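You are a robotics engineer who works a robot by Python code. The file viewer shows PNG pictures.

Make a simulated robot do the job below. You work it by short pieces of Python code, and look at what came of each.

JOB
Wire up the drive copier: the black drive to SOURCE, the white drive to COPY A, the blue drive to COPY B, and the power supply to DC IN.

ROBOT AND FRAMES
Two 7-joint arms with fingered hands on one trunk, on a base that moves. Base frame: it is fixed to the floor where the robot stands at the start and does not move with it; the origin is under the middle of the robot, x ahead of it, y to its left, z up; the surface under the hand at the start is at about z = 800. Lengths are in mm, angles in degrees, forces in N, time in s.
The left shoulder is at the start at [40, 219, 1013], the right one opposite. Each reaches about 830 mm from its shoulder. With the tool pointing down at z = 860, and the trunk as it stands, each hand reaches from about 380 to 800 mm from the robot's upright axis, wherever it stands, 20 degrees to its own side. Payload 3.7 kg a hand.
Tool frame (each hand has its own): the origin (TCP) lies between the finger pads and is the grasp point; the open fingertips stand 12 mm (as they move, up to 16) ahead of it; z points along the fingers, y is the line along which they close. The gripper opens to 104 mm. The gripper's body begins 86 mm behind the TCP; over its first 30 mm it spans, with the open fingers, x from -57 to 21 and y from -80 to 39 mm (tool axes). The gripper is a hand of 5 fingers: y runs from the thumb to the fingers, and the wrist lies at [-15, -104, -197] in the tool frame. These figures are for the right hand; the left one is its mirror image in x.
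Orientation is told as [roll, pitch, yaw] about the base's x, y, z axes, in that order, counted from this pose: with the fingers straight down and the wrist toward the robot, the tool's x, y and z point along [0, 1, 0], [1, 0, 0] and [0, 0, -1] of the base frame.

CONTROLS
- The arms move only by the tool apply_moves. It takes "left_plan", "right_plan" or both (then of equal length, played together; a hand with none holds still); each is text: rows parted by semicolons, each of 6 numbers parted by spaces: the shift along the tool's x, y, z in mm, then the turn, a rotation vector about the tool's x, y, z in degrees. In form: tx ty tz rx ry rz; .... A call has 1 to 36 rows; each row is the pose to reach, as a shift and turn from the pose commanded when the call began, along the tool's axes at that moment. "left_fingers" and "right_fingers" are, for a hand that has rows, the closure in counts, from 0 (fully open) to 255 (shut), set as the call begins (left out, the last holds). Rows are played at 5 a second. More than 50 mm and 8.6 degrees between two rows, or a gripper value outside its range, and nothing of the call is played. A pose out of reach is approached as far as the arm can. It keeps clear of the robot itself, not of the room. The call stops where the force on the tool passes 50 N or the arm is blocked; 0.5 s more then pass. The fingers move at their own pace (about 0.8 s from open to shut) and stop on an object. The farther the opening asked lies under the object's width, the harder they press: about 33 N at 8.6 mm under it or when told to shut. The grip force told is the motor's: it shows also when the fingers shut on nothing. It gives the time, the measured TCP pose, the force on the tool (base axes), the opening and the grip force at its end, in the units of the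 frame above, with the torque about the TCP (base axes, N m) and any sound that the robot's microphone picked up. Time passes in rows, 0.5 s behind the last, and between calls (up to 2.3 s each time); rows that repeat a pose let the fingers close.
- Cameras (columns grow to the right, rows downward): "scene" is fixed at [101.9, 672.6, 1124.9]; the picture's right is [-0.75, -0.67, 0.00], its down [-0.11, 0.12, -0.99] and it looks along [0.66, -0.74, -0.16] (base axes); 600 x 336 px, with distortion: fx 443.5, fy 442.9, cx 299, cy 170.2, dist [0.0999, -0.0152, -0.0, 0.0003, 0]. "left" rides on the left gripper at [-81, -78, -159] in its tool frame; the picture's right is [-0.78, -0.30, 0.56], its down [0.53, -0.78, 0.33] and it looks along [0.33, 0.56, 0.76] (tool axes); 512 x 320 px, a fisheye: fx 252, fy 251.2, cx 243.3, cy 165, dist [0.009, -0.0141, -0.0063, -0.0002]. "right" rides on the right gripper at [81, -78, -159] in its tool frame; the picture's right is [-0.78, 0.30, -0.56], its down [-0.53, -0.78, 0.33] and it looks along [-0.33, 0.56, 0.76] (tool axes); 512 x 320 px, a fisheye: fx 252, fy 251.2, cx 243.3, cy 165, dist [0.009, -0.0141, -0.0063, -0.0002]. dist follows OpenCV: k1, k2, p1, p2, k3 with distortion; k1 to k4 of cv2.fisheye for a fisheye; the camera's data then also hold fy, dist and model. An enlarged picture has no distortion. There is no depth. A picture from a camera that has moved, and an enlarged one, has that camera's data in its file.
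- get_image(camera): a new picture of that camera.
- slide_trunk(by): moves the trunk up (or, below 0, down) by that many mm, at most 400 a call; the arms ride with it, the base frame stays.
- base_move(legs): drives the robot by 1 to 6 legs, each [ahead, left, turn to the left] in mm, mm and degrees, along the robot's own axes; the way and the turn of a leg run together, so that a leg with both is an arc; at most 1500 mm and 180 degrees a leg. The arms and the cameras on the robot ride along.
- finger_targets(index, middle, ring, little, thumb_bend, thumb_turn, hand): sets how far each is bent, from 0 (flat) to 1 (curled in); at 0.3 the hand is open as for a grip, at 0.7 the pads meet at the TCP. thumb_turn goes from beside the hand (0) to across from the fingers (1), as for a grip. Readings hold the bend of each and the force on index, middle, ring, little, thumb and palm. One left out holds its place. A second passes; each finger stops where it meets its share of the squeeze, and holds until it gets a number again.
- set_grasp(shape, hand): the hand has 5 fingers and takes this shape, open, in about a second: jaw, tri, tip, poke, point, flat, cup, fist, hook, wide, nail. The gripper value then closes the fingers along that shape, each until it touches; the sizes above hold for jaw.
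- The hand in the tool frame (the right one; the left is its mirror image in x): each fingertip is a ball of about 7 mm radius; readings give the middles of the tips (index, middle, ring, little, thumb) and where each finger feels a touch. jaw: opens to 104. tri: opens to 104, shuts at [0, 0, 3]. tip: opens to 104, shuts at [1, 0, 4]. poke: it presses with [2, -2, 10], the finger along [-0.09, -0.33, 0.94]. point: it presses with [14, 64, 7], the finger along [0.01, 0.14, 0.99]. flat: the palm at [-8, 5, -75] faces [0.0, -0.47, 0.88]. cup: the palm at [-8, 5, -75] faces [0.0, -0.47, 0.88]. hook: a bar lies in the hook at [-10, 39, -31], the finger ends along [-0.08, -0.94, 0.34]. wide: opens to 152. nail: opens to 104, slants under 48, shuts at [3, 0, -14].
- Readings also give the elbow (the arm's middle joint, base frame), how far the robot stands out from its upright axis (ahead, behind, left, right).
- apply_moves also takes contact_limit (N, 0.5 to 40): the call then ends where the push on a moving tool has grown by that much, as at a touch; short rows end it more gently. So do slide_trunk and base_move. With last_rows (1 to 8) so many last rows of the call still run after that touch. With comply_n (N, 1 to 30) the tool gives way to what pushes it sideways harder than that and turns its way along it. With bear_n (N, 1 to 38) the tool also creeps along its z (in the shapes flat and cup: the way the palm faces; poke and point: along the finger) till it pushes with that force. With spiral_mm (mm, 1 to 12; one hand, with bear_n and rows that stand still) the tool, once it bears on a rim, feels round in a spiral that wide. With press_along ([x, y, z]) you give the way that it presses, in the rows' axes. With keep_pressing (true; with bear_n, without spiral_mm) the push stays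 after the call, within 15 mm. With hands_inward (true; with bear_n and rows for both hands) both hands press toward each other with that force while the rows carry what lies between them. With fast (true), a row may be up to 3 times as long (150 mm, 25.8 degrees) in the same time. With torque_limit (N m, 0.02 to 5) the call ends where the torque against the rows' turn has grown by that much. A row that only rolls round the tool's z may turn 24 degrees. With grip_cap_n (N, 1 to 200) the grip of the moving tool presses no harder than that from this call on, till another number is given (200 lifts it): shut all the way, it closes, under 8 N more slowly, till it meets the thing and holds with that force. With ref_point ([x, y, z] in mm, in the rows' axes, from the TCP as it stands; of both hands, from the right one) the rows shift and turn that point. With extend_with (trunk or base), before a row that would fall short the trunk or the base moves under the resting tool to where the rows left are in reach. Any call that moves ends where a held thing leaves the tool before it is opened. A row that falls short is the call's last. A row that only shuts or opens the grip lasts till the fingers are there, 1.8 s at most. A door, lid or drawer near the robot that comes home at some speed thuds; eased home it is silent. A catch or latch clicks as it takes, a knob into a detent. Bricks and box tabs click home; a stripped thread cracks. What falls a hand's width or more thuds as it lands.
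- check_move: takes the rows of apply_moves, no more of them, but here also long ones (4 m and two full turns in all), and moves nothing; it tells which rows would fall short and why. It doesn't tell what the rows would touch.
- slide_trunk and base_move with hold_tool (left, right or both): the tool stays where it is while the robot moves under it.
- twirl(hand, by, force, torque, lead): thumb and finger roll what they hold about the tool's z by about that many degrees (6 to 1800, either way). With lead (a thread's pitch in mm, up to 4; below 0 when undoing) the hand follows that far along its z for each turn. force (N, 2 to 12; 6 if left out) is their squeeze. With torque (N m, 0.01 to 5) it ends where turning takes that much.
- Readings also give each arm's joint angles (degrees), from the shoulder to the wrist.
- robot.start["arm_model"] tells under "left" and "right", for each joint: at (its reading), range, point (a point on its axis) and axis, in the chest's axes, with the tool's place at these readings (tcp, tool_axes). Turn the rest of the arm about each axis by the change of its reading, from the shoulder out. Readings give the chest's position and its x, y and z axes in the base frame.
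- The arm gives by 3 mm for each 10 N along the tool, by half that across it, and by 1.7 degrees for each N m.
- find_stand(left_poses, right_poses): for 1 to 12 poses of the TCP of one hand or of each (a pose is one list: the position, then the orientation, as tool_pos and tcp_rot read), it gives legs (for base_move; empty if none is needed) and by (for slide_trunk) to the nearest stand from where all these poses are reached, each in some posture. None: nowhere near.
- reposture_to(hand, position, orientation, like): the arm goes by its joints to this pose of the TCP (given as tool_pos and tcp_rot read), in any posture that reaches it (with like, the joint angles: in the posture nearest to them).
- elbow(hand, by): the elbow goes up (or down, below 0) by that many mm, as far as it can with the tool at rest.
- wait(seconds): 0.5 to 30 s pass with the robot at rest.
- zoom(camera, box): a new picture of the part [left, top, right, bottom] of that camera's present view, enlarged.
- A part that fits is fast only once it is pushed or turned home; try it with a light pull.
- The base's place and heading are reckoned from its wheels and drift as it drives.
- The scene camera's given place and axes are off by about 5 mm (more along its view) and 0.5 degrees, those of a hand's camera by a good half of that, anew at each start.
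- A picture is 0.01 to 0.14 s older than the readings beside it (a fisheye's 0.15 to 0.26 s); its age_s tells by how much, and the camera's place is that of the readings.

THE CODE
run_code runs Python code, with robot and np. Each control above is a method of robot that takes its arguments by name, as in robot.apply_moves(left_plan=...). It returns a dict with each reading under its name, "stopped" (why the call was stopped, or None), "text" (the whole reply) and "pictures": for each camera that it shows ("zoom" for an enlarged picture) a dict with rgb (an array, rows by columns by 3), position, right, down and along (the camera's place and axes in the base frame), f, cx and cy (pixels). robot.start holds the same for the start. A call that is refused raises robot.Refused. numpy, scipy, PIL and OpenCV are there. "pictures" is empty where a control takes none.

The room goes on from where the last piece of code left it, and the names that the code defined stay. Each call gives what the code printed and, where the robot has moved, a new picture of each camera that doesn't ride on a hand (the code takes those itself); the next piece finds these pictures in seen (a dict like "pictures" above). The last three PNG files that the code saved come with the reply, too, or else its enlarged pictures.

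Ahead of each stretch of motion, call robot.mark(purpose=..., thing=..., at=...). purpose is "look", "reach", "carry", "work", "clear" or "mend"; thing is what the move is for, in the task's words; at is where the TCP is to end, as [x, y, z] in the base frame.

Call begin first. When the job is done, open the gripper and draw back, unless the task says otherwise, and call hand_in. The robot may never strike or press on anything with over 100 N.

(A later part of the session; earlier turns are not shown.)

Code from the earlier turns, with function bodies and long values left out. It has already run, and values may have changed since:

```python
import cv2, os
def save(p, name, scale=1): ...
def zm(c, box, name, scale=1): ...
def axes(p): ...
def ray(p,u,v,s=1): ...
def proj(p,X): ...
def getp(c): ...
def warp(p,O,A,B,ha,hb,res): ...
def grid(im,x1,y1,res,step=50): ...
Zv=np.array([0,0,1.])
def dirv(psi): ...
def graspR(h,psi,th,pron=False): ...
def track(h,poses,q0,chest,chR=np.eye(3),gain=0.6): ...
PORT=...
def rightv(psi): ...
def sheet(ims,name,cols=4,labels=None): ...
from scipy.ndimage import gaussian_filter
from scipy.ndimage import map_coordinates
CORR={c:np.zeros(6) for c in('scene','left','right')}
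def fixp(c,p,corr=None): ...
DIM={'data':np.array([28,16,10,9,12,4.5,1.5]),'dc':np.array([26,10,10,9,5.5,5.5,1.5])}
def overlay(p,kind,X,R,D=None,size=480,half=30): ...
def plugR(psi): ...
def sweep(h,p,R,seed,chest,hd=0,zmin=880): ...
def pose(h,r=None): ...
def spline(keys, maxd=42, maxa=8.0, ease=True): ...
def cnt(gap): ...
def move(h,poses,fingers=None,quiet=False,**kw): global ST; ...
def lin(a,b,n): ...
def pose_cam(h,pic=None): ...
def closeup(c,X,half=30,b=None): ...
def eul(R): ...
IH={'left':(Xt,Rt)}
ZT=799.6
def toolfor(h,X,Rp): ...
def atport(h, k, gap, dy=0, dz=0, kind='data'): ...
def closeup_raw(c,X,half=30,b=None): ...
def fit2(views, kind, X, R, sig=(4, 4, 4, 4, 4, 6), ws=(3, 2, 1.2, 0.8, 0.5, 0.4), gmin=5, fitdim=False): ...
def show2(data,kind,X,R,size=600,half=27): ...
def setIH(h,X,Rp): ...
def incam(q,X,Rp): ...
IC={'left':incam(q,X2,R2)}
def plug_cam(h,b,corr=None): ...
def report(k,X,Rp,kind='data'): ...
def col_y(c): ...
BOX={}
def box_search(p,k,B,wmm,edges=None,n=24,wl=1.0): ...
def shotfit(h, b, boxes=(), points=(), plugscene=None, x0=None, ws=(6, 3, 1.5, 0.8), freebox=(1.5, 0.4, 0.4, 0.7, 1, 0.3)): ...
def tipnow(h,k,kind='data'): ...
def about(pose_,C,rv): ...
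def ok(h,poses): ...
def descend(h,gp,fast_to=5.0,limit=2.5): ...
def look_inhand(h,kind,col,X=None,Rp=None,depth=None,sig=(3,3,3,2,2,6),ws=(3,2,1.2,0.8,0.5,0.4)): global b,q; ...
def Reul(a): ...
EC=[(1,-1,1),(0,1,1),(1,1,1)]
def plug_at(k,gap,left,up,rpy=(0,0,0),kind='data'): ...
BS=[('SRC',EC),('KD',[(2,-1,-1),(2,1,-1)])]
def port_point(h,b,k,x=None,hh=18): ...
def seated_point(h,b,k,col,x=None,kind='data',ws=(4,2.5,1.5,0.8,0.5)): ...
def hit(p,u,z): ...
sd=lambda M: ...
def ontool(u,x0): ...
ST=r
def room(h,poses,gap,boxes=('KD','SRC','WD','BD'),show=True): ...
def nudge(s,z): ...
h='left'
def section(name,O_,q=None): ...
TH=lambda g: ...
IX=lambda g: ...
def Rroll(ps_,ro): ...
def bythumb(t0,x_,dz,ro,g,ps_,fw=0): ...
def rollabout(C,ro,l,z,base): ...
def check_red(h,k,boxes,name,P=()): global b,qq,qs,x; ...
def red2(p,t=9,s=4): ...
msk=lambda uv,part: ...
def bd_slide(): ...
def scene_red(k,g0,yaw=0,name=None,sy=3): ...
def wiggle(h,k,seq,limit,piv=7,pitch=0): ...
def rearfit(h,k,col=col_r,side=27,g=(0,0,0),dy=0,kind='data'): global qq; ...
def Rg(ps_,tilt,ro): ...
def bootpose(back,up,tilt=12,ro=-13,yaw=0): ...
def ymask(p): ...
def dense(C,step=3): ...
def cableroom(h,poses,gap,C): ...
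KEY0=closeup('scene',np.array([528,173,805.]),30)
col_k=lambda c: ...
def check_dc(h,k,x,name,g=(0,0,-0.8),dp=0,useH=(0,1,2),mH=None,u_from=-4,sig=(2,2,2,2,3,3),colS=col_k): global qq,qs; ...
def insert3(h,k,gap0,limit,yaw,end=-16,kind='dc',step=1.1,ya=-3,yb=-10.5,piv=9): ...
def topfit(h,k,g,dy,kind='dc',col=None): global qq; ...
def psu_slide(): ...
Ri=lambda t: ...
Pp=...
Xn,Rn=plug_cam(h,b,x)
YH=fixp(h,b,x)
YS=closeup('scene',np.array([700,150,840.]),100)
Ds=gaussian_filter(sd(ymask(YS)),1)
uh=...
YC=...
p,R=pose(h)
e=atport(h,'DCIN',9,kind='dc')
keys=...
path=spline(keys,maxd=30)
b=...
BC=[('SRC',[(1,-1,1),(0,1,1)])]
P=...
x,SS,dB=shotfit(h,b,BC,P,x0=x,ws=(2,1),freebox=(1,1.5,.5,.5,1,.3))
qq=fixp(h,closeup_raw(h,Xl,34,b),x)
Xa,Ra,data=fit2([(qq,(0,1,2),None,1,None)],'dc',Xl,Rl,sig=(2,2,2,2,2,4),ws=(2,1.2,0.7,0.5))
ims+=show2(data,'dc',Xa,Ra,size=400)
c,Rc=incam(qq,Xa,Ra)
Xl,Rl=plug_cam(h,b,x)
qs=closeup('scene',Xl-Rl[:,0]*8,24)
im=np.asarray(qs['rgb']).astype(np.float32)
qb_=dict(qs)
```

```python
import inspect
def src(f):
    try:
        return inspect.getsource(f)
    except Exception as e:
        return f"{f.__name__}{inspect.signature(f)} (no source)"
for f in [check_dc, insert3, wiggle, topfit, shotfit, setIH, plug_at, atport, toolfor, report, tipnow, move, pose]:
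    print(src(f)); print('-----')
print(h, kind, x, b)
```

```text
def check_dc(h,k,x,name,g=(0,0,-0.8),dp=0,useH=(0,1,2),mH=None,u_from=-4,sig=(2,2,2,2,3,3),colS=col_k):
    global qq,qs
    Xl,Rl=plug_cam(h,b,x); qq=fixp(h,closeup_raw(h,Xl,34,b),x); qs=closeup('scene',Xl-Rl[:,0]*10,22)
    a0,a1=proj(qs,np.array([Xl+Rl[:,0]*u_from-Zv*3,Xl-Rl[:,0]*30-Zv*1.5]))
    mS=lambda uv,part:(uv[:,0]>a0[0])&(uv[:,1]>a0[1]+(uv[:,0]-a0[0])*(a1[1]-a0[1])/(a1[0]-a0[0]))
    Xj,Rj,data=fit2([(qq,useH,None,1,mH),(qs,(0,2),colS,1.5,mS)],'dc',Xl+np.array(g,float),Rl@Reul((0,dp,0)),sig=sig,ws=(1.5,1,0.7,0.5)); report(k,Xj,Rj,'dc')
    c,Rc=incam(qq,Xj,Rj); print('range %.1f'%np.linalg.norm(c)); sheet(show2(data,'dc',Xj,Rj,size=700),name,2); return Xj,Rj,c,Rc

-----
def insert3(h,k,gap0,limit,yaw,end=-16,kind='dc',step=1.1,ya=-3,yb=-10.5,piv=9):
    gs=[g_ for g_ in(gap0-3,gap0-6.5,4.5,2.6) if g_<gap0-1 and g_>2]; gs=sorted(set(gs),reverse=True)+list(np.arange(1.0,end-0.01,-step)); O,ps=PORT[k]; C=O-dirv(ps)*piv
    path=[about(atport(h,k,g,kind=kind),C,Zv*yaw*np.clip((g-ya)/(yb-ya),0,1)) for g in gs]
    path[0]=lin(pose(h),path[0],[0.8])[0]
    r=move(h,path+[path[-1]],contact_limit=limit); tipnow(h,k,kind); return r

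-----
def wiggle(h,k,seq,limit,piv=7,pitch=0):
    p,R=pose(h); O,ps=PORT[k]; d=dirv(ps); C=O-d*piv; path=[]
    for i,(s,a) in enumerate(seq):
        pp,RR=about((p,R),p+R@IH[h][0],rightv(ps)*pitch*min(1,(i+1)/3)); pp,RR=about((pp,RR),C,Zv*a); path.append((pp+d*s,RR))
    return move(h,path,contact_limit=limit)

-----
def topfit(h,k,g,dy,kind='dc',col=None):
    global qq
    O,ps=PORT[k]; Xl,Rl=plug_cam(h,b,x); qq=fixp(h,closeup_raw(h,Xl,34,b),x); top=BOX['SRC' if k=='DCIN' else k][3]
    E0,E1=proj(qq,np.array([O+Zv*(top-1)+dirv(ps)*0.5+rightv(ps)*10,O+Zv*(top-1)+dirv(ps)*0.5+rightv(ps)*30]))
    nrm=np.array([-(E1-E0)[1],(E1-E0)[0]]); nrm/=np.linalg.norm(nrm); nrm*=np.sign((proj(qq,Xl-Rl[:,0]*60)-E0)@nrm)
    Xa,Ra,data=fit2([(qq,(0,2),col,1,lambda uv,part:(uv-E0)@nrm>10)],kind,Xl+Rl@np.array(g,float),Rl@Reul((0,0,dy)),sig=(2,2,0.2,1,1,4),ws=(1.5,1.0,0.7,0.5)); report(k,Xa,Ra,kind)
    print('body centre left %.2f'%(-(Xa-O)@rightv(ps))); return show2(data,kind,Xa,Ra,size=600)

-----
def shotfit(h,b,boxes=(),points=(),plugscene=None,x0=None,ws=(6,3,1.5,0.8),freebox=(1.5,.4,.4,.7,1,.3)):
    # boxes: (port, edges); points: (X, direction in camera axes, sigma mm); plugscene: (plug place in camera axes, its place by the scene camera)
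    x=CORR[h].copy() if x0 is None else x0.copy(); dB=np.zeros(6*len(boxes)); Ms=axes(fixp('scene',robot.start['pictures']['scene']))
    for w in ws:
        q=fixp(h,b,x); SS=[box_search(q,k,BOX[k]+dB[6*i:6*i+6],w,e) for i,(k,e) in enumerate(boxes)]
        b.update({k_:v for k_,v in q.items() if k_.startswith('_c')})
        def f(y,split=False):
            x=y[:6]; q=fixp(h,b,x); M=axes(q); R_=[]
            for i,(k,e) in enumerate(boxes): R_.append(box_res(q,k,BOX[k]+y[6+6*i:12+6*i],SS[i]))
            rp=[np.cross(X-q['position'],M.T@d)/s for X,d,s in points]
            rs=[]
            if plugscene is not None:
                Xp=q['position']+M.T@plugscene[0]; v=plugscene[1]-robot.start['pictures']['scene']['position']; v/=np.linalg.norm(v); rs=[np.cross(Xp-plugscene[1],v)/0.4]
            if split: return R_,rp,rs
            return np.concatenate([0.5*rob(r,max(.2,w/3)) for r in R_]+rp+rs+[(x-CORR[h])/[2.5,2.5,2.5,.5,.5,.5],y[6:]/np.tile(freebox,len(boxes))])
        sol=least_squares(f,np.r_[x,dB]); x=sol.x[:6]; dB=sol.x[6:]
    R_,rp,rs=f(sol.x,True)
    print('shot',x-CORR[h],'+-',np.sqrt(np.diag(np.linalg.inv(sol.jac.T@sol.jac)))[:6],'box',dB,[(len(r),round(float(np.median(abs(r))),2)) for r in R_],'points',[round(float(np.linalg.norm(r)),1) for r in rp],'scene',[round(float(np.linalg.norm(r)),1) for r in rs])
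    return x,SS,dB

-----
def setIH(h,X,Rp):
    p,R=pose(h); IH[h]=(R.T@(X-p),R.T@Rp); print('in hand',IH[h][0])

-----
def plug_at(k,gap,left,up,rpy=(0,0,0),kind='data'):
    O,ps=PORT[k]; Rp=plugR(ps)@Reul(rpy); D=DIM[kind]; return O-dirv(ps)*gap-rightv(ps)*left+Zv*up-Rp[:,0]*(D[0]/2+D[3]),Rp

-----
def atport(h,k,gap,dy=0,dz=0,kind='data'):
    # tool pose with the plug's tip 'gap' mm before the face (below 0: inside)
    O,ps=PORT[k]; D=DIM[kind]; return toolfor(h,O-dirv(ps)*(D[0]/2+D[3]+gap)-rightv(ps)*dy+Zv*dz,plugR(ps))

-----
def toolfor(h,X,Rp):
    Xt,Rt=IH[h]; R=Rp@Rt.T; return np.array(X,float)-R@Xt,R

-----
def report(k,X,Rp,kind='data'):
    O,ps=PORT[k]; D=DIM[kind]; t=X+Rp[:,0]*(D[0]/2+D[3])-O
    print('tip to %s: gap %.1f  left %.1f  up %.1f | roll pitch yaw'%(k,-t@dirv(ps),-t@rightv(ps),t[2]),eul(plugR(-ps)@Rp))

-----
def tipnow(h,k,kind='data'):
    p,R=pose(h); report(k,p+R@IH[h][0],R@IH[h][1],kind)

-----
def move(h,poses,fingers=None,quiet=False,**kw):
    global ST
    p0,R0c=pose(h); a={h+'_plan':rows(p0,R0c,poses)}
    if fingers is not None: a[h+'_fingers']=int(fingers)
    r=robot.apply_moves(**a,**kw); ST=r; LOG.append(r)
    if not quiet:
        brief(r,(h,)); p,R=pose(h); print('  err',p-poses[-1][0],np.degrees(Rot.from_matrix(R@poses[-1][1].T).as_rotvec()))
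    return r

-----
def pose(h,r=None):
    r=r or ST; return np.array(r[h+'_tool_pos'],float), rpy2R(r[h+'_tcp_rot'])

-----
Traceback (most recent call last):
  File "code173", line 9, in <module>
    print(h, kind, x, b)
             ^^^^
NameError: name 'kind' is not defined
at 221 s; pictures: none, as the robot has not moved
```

```python
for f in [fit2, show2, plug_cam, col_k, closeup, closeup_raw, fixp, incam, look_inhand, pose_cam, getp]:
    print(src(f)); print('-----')
print(h, x, CORR[h], DIM, BOX, PORT, IH[h], IC if 'IC' in globals() else None)
Xj,Rj,c_,Rc_=check_dc(h,'DCIN',x,'c72_a.png',g=(-1,1.2,-2.8),dp=-2)
```

```text
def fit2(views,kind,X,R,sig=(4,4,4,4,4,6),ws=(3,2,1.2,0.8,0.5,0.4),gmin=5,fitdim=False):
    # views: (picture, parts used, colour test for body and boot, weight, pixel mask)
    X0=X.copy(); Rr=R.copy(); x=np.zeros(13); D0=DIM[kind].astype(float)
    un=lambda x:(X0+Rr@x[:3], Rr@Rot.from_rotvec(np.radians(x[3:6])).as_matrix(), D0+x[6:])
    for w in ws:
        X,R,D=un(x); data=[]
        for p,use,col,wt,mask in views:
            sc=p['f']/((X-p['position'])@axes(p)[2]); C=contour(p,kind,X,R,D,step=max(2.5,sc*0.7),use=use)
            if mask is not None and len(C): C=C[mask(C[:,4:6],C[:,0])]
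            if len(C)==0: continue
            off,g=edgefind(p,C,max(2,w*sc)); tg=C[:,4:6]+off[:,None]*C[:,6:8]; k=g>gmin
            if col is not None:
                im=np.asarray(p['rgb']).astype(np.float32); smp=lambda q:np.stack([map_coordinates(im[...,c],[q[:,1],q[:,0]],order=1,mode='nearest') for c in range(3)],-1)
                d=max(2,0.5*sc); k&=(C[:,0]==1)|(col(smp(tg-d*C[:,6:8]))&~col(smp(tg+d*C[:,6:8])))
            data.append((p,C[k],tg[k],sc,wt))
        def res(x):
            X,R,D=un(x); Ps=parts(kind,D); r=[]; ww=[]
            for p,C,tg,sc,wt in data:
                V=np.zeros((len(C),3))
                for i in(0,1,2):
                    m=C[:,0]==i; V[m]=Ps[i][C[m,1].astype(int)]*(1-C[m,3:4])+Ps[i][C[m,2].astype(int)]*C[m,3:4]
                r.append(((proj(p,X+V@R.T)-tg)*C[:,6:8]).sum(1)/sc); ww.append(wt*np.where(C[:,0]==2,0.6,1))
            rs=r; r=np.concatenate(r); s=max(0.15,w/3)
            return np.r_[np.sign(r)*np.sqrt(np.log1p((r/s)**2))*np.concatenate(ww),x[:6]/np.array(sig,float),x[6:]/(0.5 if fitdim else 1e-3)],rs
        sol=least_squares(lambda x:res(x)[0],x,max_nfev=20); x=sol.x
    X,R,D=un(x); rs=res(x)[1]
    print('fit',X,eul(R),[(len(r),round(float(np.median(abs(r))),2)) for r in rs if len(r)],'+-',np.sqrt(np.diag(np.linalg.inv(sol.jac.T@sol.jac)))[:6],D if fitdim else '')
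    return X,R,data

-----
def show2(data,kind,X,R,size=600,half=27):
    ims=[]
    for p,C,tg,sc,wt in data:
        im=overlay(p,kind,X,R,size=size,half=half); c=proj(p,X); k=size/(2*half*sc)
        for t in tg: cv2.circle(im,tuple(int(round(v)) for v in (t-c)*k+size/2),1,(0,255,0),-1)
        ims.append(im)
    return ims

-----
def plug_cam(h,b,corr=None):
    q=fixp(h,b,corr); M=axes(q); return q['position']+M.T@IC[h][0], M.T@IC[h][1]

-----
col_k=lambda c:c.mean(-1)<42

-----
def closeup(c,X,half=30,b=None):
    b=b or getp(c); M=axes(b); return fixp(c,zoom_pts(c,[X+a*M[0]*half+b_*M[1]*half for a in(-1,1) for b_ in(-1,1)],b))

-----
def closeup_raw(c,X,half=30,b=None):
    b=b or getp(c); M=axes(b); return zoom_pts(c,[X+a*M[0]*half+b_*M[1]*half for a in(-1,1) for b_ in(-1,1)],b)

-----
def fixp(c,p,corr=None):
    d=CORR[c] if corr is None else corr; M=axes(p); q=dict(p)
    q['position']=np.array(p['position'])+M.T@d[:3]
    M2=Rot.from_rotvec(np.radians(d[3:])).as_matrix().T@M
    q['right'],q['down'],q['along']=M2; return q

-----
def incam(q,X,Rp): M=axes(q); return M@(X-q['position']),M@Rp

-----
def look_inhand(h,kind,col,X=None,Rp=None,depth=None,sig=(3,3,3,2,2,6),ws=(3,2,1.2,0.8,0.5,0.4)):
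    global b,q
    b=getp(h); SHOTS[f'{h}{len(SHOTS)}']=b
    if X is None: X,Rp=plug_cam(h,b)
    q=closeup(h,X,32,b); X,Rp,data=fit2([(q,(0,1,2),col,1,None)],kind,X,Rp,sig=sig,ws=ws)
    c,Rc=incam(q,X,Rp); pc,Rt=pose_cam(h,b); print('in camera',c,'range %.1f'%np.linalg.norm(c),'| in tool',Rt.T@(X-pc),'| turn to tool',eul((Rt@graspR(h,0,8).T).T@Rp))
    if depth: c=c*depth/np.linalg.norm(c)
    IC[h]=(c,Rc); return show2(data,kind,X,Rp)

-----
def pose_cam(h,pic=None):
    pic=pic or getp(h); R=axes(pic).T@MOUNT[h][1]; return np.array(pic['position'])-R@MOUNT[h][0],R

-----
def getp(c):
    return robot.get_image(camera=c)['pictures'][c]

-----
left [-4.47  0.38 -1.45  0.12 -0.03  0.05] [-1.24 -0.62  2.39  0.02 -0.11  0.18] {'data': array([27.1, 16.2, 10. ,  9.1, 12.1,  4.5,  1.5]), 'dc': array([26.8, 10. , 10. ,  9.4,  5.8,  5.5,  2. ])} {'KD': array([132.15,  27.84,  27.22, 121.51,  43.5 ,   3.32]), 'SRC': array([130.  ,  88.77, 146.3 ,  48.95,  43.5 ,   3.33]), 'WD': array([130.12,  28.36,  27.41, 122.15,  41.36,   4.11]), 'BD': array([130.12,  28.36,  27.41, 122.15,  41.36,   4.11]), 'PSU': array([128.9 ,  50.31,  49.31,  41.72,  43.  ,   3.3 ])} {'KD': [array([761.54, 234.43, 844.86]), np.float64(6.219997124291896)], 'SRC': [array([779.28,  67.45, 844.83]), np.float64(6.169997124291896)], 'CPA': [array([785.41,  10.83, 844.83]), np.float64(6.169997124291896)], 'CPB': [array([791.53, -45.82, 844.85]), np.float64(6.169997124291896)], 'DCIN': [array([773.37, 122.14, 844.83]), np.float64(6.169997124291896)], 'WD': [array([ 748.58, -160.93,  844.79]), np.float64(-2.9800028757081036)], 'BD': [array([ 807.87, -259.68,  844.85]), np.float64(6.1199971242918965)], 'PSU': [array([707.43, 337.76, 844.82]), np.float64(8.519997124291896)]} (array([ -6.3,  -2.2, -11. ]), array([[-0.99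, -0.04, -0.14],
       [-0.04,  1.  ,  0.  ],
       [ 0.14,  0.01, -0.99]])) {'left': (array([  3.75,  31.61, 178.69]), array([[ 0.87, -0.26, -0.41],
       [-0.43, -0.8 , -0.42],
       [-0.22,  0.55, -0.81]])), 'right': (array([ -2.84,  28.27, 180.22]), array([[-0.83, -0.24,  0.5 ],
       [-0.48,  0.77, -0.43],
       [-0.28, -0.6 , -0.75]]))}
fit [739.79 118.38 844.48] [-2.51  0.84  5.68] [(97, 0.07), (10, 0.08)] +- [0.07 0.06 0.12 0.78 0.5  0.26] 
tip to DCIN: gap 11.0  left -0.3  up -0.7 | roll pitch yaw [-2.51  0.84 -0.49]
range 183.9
at 221 s; pictures: c72_a.png
```

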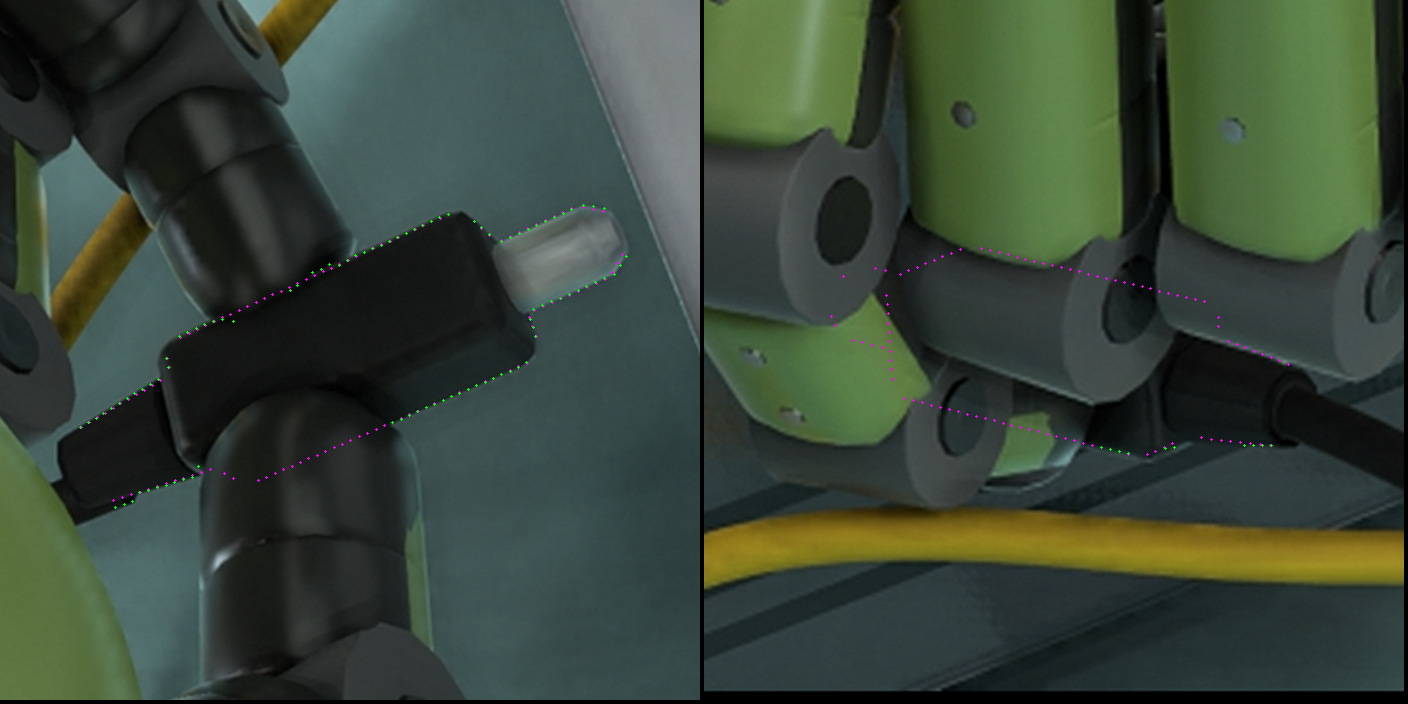

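```python
q=fixp(h,b,x)
O,ps=PORT['DCIN']
qh=fixp(h,closeup_raw(h,O-dirv(ps)*15,70,b),x)
qs2=closeup('scene',O-dirv(ps)*30,75)
def mk(p,pts,size=700):
    im=cv2.resize(np.asarray(p['rgb']),None,fx=size/p['rgb'].shape[1],fy=size/p['rgb'].shape[1],interpolation=cv2.INTER_CUBIC); k=size/p['rgb'].shape[1]
    for P_ in pts:
        u=proj(p,np.array(P_,float)); cv2.circle(im,(int(u[0]*k),int(u[1]*k)),3,(255,0,255),1)
    return im
ring=[O+rightv(ps)*3*np.cos(a)+Zv*3*np.sin(a) for a in np.linspace(0,6.28,9)]
sheet([mk(qh,ring),mk(qs2,ring)],'c72_b.png',2)
print(ST['text'])
```

```text
time: 220.6
left_tool_pos: [737.0, 121.9, 831.5]
left_tcp_rot: [-8.2, -0.1, 98.7]
left_contact_force: [0.3, 0.4, 0.1]
left_torque: [0.04, 0.02, -0.04]
left_finger_gap: 4.0
left_finger_force: 15.0
left_shape: nail
left_bend: [0.75, 1.0, 1.0, 1.0, 0.5, 1.0]
left_finger forces: [14.0, 0.0, 0.0, 0.1, 14.1, 0.0]
left_fingertips: [[-5.0, 9.9, -13.4], [8.9, -2.3, -58.6], [25.4, -3.4, -66.3], [36.9, -5.1, -71.3], [-2.3, -11.4, -14.9]]
left_touch: [[-0.4, 4.0, -10.1], -, -, -, [0.1, -6.8, -10.7]]
left_joint angles: [61.7, 53.5, -84.7, 81.6, 42.6, -90.2, 137.1]
left_elbow: [460.4, 129.0, 1130.7]
right_tool_pos: [552.9, -592.4, 963.1]
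right_tcp_rot: [8.0, 0.0, -109.6]
right_contact_force: [0.2, -1.2, -0.1]
right_torque: [0.0, 0.02, 0.0]
right_finger_gap: 24.0
right_finger_force: 0.1
right_shape: nail
right_bend: [0.71, 0.93, 0.95, 0.96, 0.5, 1.0]
right_finger forces: [0.0, 0.1, 0.0, 0.0, 0.0, 0.1]
right_fingertips: [[2.1, 18.9, -13.8], [-9.0, -3.6, -46.6], [-25.0, -7.2, -56.2], [-36.7, -8.1, -62.0], [1.2, -20.5, -14.9]]
right_joint angles: [107.1, 39.9, -125.2, 132.6, -90.7, 100.8, 21.9]
right_elbow: [527.7, -742.2, 1287.5]
left joints allow a turn about the tool's z of: [100.0, -80.0]
trunk travel left (down, up): [-462.0, 9.0]
robot x, y, heading: [241.9, -333.5, 0.3]
stands out: [523.0, 295.0, 529.0, 484.0]
chest position: [244.4, -333.8, 1224.0]
chest axes: [[1.0, 0.0029, -0.0023], [-0.0029, 1.0, -0.0007], [0.0023, 0.0007, 1.0]]
at 221 s; pictures: c72_b.png
```

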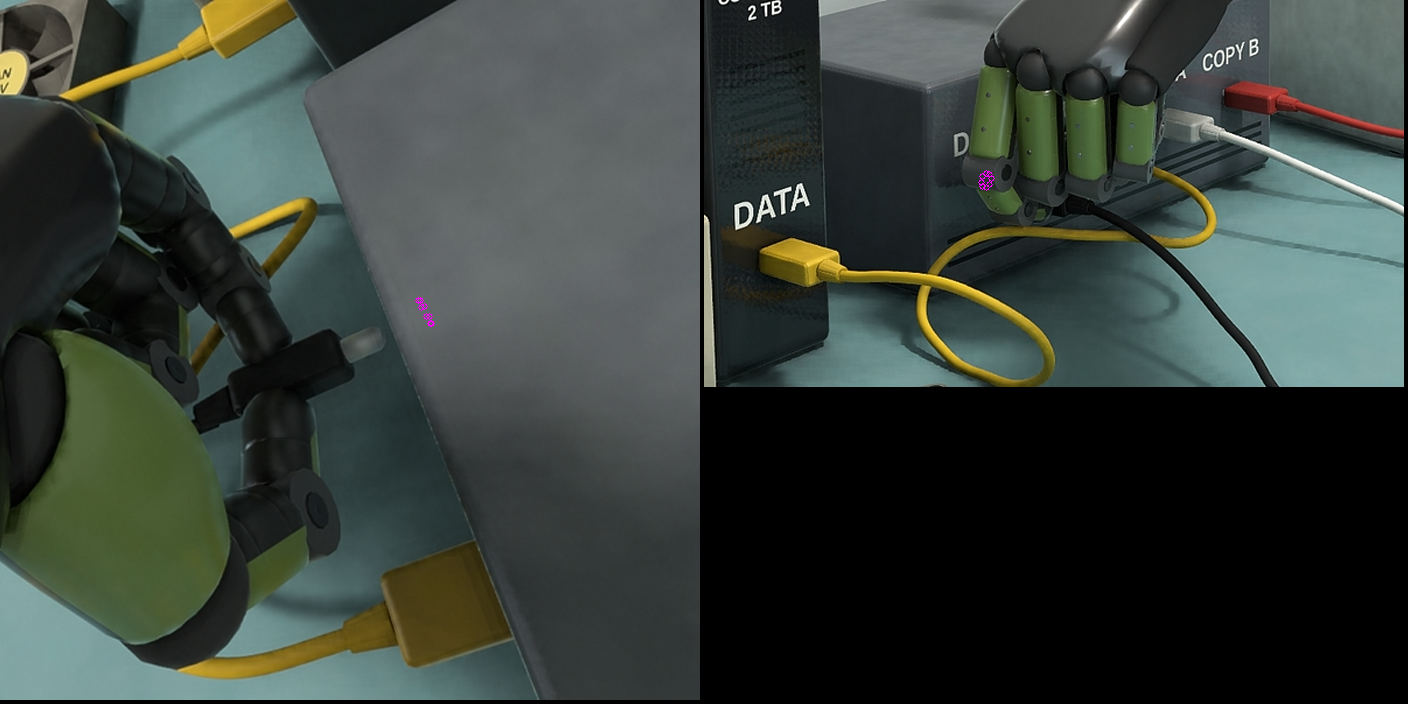

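```python
print(P, BC)
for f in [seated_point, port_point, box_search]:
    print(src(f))
print(c_, np.linalg.norm(c_))
```

```text
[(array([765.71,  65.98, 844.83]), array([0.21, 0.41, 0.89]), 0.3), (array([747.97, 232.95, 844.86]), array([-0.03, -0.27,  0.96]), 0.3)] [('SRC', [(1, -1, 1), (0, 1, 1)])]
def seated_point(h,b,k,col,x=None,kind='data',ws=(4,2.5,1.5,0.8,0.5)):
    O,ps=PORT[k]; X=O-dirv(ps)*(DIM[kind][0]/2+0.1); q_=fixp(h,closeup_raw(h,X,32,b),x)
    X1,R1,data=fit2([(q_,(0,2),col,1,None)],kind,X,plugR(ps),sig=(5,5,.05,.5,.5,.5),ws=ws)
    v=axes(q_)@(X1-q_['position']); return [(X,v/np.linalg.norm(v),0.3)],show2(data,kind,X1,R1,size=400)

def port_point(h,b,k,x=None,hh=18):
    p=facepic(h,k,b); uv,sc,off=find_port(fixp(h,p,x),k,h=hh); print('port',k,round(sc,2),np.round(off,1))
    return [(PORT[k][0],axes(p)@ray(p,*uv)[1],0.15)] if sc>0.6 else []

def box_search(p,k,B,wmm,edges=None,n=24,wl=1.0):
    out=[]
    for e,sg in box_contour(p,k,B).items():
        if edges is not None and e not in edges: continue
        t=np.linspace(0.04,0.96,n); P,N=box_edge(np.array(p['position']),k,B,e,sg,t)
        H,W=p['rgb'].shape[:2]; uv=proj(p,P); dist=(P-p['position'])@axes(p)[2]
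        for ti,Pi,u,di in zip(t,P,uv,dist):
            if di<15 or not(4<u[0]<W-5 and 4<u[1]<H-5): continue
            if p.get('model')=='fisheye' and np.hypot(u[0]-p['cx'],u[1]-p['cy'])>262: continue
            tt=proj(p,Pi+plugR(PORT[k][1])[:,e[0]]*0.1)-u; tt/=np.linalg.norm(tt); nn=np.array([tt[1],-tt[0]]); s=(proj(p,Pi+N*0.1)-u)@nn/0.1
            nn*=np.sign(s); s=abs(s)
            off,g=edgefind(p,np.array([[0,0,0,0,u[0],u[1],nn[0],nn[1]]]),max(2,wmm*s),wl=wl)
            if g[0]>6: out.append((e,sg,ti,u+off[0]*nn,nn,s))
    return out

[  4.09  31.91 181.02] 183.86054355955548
at 221 s; pictures: none, as the robot has not moved
```

```python
for rng in (181.5,183):
    cc=c_*rng/np.linalg.norm(c_)
    x2,SS,dB=shotfit(h,b,boxes=BC,points=P,plugscene=(cc,Xj),x0=x,ws=(1.5,0.8))
    q=fixp(h,b,x2); M=axes(q); report('DCIN',q['position']+M.T@cc,M.T@Rc_,'dc')
print(ST['left_tool_pos'])
```

```text
shot [-2.68  2.39 -2.42  0.47  0.   -0.3 ] +- [0.65 0.77 0.33 0.21 0.21 0.16] box [-0.   -0.52  0.   -1.29  0.    0.13] [(36, 0.13)] points [1.8, 0.7] scene [1.7]
tip to DCIN: gap 10.4  left -0.6  up -0.2 | roll pitch yaw [-2.11  0.71 -0.48]
shot [-3.01  1.28 -3.35  0.18  0.05 -0.18] +- [0.64 0.77 0.33 0.21 0.2  0.16] box [-0.   -0.33  0.   -0.91  0.    0.1 ] [(36, 0.09)] points [1.0, 0.4] scene [0.8]
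tip to DCIN: gap 10.8  left -0.4  up -0.4 | roll pitch yaw [-2.41  0.82 -0.47]
[737.0, 121.9, 831.5]
at 221 s; pictures: none, as the robot has not moved
```

```python
setIH(h,*plug_at('DCIN',10.7,-0.5,-0.5,(-2.0,0.5,-0.5),'dc'))
pe,Re=atport(h,'DCIN',-9.4,kind='dc'); print(pe,eul(Re))
robot.mark(purpose='work',thing='black power plug into DC IN',at=[float(v) for v in pe])
r=insert3(h,'DCIN',10.7,12,3.0,end=-15.5)
print(r['stopped'], [l for l in r['text'].split('\n') if 'heard' in l])
b=getp(h)
```

```text
in hand [ -4.34  -4.07 -12.54]
[756.98 124.79 831.92] [ 177.9     8.8  -171.12]
t 225.0 stopped: None | chest [242.5, -333.6, 1225.2] robot [241.9, -333.5, 0.3]
  left [758.1, 126.6, 833.0] [-8.6, -1.7, 102.2] F [-8.9, -1.3, 0.6] Tq [0.04, -0.13, -0.02] gap 3.6 grip 14.7 
    q [62.6, 48.3, -84.0, 72.8, 41.9, -91.2, 136.3] elbow [478.4, 111.2, 1125.3] tips [-3.6, 7.1, -13.2] [-0.1, -11.6, -15.4] ff [14.3, 0.0, 0.0, 0.1, 14.1, 0.1]
  > left_touch: [[-2.9, 4.2, -13.3], -, -, -, [-1.9, -6.4, -13.0]]
  > left joints allow a turn about the tool's z of: [110.0, -60.0]
  > heard: snap
  err [-4.72  1.23  1.08] [-0.41  0.12  0.  ]
tip to DCIN: gap -10.9  left 3.1  up 1.0 | roll pitch yaw [-0.38  0.19  3.  ]
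None ['heard: snap']
at 225 s; pictures: scene
```

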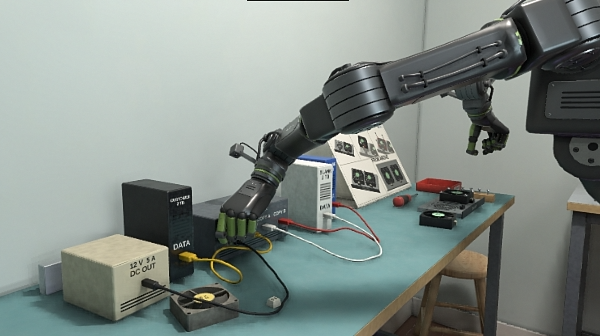

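```python
b=getp(h)
O,ps=PORT['DCIN']
Xs=O-dirv(ps)*(DIM['dc'][0]/2+0.1)
qh=fixp(h,closeup_raw(h,O-dirv(ps)*15,70,b),x)
P2,ims=seated_point(h,b,'SRC',col_y if 'col_y' in globals() else None,x)
qz=fixp(h,closeup_raw(h,Xs,34,b),x)
sheet([mk(qh,[O]),overlay(qz,'dc',Xs,plugR(ps),size=700)],'c73_a.png',2)
```

```text
fit [762.27  67.58 844.84] [-0.63  0.23  6.14] [(53, 0.1)] +- [0.07 0.07 0.05 0.41 0.49 0.29]
at 225 s; pictures: c73_a.png
```

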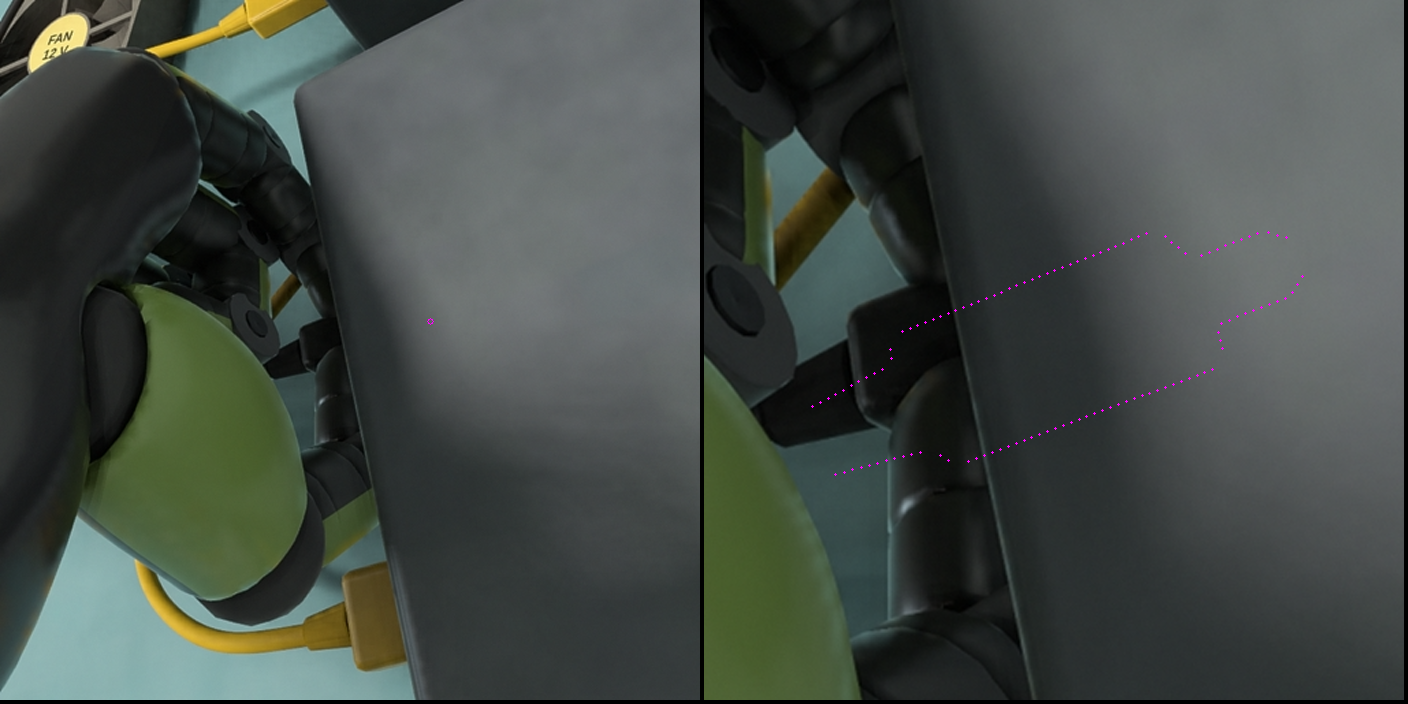

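```python
x3=x+0
q=fixp(h,b,x3); M=axes(q); x3[:3]+=M@np.array([3.44,-1.6,0])
P3,ims=seated_point(h,b,'SRC',col_y,x3)
try:
    x3,SS,dB=shotfit(h,b,boxes=BC,points=P3,x0=x3,ws=(3,1.5,0.8))
except Exception as e: print(e)
q=fixp(h,b,x3)
qz=fixp(h,closeup_raw(h,Xs-dirv(ps)*10,30,b),x3)
top=BOX['SRC'][3]
E0,E1=proj(qz,np.array([O+Zv*(top-1)+dirv(ps)*0.5+rightv(ps)*10,O+Zv*(top-1)+dirv(ps)*0.5+rightv(ps)*30]))
nrm=np.array([-(E1-E0)[1],(E1-E0)[0]]); nrm/=np.linalg.norm(nrm); nrm*=np.sign((proj(qz,Xs-dirv(ps)*60)-E0)@nrm)
Xa,Ra,data=fit2([(qz,(0,2),None,1,lambda uv,part:(uv-E0)@nrm>10)],'dc',Xs,plugR(ps),sig=(2,2,0.2,1,1,3),ws=(1.5,1.0,0.7,0.5)); report('DCIN',Xa,Ra,'dc')
qs2=closeup('scene',O-dirv(ps)*25,35)
sheet(show2(data,'dc',Xa,Ra,size=700)+[overlay(qs2,'dc',Xs,plugR(ps),size=700)],'c73_b.png',2)
```

```text
fit [765.71  65.98 844.84] [-0.63  0.24  6.13] [(53, 0.11)] +- [0.07 0.07 0.05 0.41 0.49 0.29] 
shot [-0.16  2.55 -1.72 -0.16  0.19 -0.06] +- [0.98 1.2  1.01 0.42 0.41 0.24] box [ 0.    0.01  0.   -0.56  0.    0.08] [(34, 0.14)] points [0.9] scene []
fit [759.73 120.75 844.82] [-0.01 -0.15  4.94] [(27, 0.05)] +- [0.19 0.21 0.2  0.99 0.97 0.79] 
tip to DCIN: gap -9.1  left -0.4  up 0.0 | roll pitch yaw [-0.01 -0.15 -1.23]
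at 225 s; pictures: c73_b.png
```

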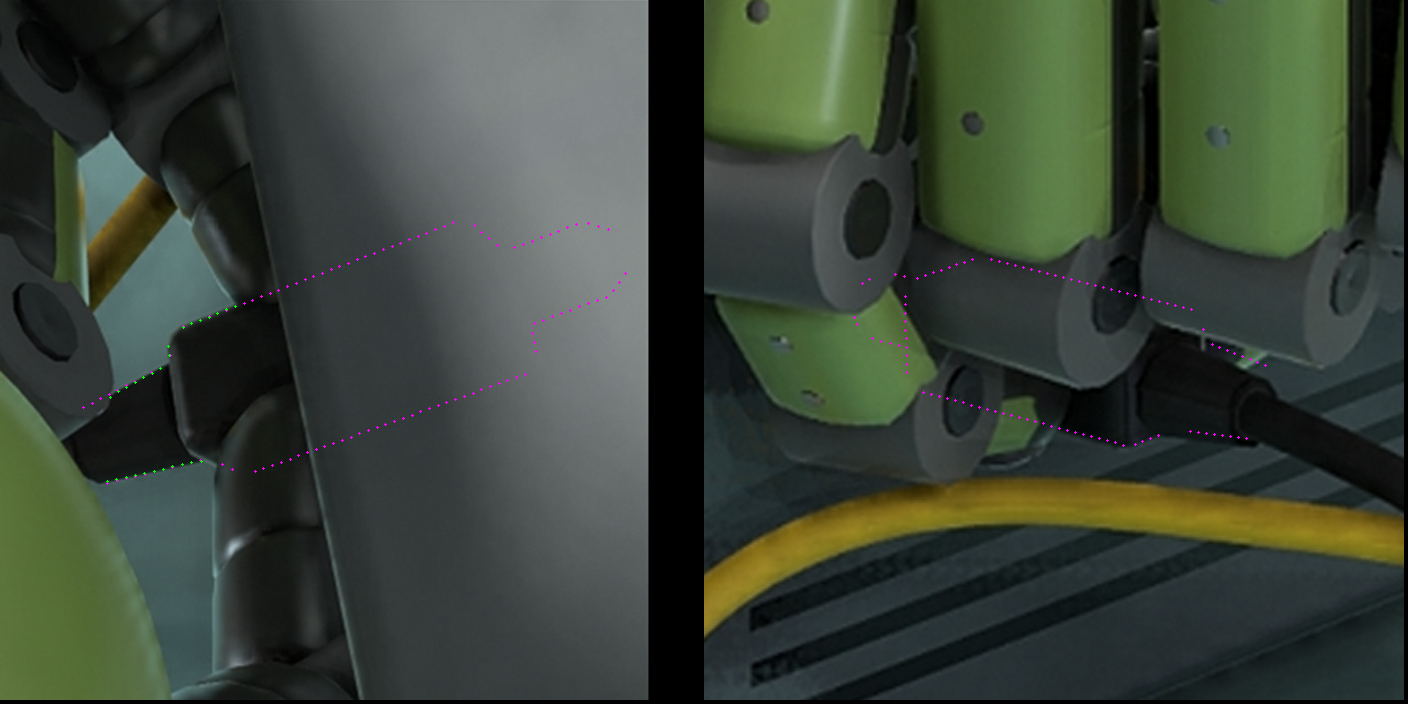

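```python
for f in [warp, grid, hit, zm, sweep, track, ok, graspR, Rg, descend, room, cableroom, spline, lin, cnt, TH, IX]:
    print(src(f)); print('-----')
K1=closeup('scene',np.array([545,190,ZT+5.]),40)
print(KEY0['rgb'].shape,KEY0['f'],K1['rgb'].shape,K1['f'])
sheet([mk(KEY0,[]),mk(K1,[])],'c73_c.png',2)
```

```text
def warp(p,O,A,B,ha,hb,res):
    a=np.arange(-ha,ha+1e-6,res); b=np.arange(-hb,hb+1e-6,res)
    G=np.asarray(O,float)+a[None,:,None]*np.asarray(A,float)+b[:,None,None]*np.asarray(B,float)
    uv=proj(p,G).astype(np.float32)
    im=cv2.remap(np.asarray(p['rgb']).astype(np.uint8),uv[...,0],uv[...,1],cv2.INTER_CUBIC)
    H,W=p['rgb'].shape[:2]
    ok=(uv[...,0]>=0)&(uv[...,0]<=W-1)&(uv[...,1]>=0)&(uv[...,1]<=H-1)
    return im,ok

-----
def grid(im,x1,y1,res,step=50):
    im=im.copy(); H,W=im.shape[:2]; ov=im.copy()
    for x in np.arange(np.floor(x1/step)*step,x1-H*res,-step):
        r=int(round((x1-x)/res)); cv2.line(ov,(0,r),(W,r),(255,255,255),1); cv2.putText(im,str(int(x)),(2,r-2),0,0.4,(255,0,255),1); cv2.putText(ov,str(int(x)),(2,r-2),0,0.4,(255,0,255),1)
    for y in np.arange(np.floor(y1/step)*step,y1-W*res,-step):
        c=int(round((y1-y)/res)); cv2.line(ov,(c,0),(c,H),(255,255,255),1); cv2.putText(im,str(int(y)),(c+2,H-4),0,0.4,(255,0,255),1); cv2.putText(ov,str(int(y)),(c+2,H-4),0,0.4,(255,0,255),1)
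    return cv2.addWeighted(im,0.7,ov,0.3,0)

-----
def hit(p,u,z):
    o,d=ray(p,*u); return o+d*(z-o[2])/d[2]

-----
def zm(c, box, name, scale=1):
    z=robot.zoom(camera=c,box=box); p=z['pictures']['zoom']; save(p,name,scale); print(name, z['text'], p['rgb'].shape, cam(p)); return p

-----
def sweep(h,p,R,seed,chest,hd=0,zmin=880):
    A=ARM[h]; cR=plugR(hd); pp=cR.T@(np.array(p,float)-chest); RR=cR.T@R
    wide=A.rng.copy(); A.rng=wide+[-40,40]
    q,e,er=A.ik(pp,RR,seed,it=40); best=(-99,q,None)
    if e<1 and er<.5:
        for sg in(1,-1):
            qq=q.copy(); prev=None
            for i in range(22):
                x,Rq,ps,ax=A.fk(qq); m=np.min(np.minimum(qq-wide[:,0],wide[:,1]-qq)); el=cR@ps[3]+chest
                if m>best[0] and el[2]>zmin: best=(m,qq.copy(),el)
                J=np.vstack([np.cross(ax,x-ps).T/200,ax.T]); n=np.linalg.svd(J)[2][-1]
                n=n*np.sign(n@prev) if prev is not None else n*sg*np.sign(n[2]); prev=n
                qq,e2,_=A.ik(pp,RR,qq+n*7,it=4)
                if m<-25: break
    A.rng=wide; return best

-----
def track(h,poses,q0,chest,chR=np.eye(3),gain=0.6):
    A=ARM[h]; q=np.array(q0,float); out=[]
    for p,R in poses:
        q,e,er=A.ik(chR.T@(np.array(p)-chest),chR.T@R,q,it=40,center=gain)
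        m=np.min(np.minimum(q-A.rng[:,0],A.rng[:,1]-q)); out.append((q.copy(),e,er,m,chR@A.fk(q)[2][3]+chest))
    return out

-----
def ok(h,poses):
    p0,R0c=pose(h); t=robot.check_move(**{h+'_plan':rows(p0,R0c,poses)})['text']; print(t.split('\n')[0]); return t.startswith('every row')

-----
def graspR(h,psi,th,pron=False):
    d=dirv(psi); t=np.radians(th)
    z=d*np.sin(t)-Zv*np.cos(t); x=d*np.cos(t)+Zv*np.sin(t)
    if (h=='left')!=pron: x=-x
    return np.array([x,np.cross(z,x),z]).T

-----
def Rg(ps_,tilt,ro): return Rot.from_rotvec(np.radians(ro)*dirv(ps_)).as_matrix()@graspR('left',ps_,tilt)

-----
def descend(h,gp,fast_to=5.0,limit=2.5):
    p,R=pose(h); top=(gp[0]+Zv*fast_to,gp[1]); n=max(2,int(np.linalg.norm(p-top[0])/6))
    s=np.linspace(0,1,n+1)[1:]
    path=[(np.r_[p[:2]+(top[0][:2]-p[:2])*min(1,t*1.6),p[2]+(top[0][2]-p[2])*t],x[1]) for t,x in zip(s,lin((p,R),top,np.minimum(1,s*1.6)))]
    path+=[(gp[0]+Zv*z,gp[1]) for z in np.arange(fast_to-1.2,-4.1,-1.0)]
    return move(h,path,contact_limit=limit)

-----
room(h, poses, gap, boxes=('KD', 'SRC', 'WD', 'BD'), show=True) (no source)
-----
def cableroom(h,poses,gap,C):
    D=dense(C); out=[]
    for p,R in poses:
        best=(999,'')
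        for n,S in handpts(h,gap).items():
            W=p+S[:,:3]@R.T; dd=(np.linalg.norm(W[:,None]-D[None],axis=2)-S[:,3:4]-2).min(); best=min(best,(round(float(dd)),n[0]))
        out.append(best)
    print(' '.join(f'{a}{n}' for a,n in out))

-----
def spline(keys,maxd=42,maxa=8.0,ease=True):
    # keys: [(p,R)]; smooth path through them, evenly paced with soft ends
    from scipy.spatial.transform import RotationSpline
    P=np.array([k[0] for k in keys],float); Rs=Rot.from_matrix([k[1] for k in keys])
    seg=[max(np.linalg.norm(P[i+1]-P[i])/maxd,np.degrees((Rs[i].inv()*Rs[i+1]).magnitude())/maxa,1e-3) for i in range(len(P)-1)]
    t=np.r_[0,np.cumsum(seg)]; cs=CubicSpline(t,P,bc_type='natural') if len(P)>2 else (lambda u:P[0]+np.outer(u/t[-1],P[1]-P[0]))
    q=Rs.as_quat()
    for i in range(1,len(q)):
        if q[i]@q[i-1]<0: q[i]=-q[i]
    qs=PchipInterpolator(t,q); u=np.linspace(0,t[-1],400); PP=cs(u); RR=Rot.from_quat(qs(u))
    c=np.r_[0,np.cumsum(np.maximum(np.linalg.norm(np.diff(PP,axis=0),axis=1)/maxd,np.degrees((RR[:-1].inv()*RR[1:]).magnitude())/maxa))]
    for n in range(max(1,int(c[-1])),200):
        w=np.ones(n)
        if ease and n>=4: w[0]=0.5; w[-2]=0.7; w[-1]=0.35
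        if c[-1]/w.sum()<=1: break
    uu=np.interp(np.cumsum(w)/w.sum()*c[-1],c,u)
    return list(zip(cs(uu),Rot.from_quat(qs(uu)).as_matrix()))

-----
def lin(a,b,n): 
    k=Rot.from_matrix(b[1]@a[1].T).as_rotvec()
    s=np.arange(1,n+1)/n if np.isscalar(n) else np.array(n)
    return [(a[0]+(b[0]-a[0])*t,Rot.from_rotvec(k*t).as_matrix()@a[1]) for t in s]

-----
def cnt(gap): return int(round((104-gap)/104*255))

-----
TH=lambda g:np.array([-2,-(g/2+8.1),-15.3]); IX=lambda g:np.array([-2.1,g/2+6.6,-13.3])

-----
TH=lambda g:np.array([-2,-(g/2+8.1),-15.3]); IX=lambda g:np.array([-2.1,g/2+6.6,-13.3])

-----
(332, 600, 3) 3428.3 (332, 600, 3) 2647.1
at 225 s; pictures: c73_c.png
```

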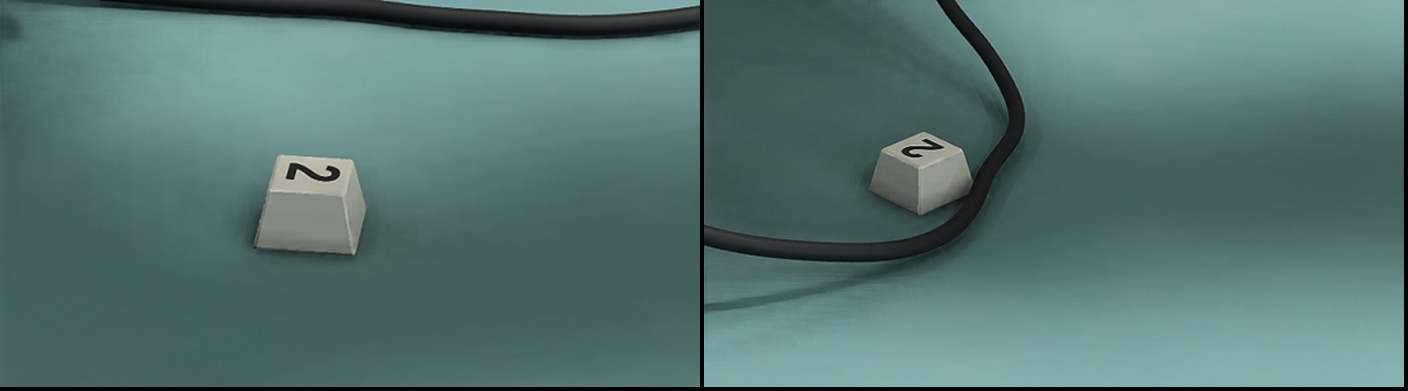

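```python
Xk=hit(K1,(218*600/700,190*600/700),ZT); print(Xk)
K2=closeup('scene',np.array([Xk[0],Xk[1],ZT+5.]),22)
def topv(p,c,z,half=22,res=0.07):
    im,_=warp(p,[c[0],c[1],z],[0,-1,0],[-1,0,0],half,half,res); return grid(im,c[0]+half,c[1]+half,res,10)
def big(p,c,half=22,size=700):
    u=proj(p,np.array(c,float)); s=p['f']/((np.array(c)-p['position'])@axes(p)[2]); k=size/(2*half*s)
    Mx=np.array([[k,0,size/2-u[0]*k],[0,k,size/2-u[1]*k]]); return cv2.warpAffine(np.asarray(p['rgb']),Mx,(size,size),flags=cv2.INTER_CUBIC),(lambda v:(np.array(v,float)-size/2)/k+u)
b0,un0=big(KEY0,[527.5,174.5,ZT+5],18); b1,un1=big(K2,[Xk[0],Xk[1],ZT+5],18)
sheet([b0,b1,topv(KEY0,(527.5,174.5),ZT+11,res=44/700),topv(K2,Xk,ZT+11,res=44/700)],'c73_d.png',2)
print(KEY0['position'],K2['position'],axes(KEY0)[2],axes(K2)[2])
```

```text
[570.62 196.19 799.6 ]
[ 101.44  668.77 1123.24] [ 101.44  668.77 1123.24] [ 0.65 -0.74 -0.16] [ 0.65 -0.74 -0.16]
at 225 s; pictures: c73_d.png
```

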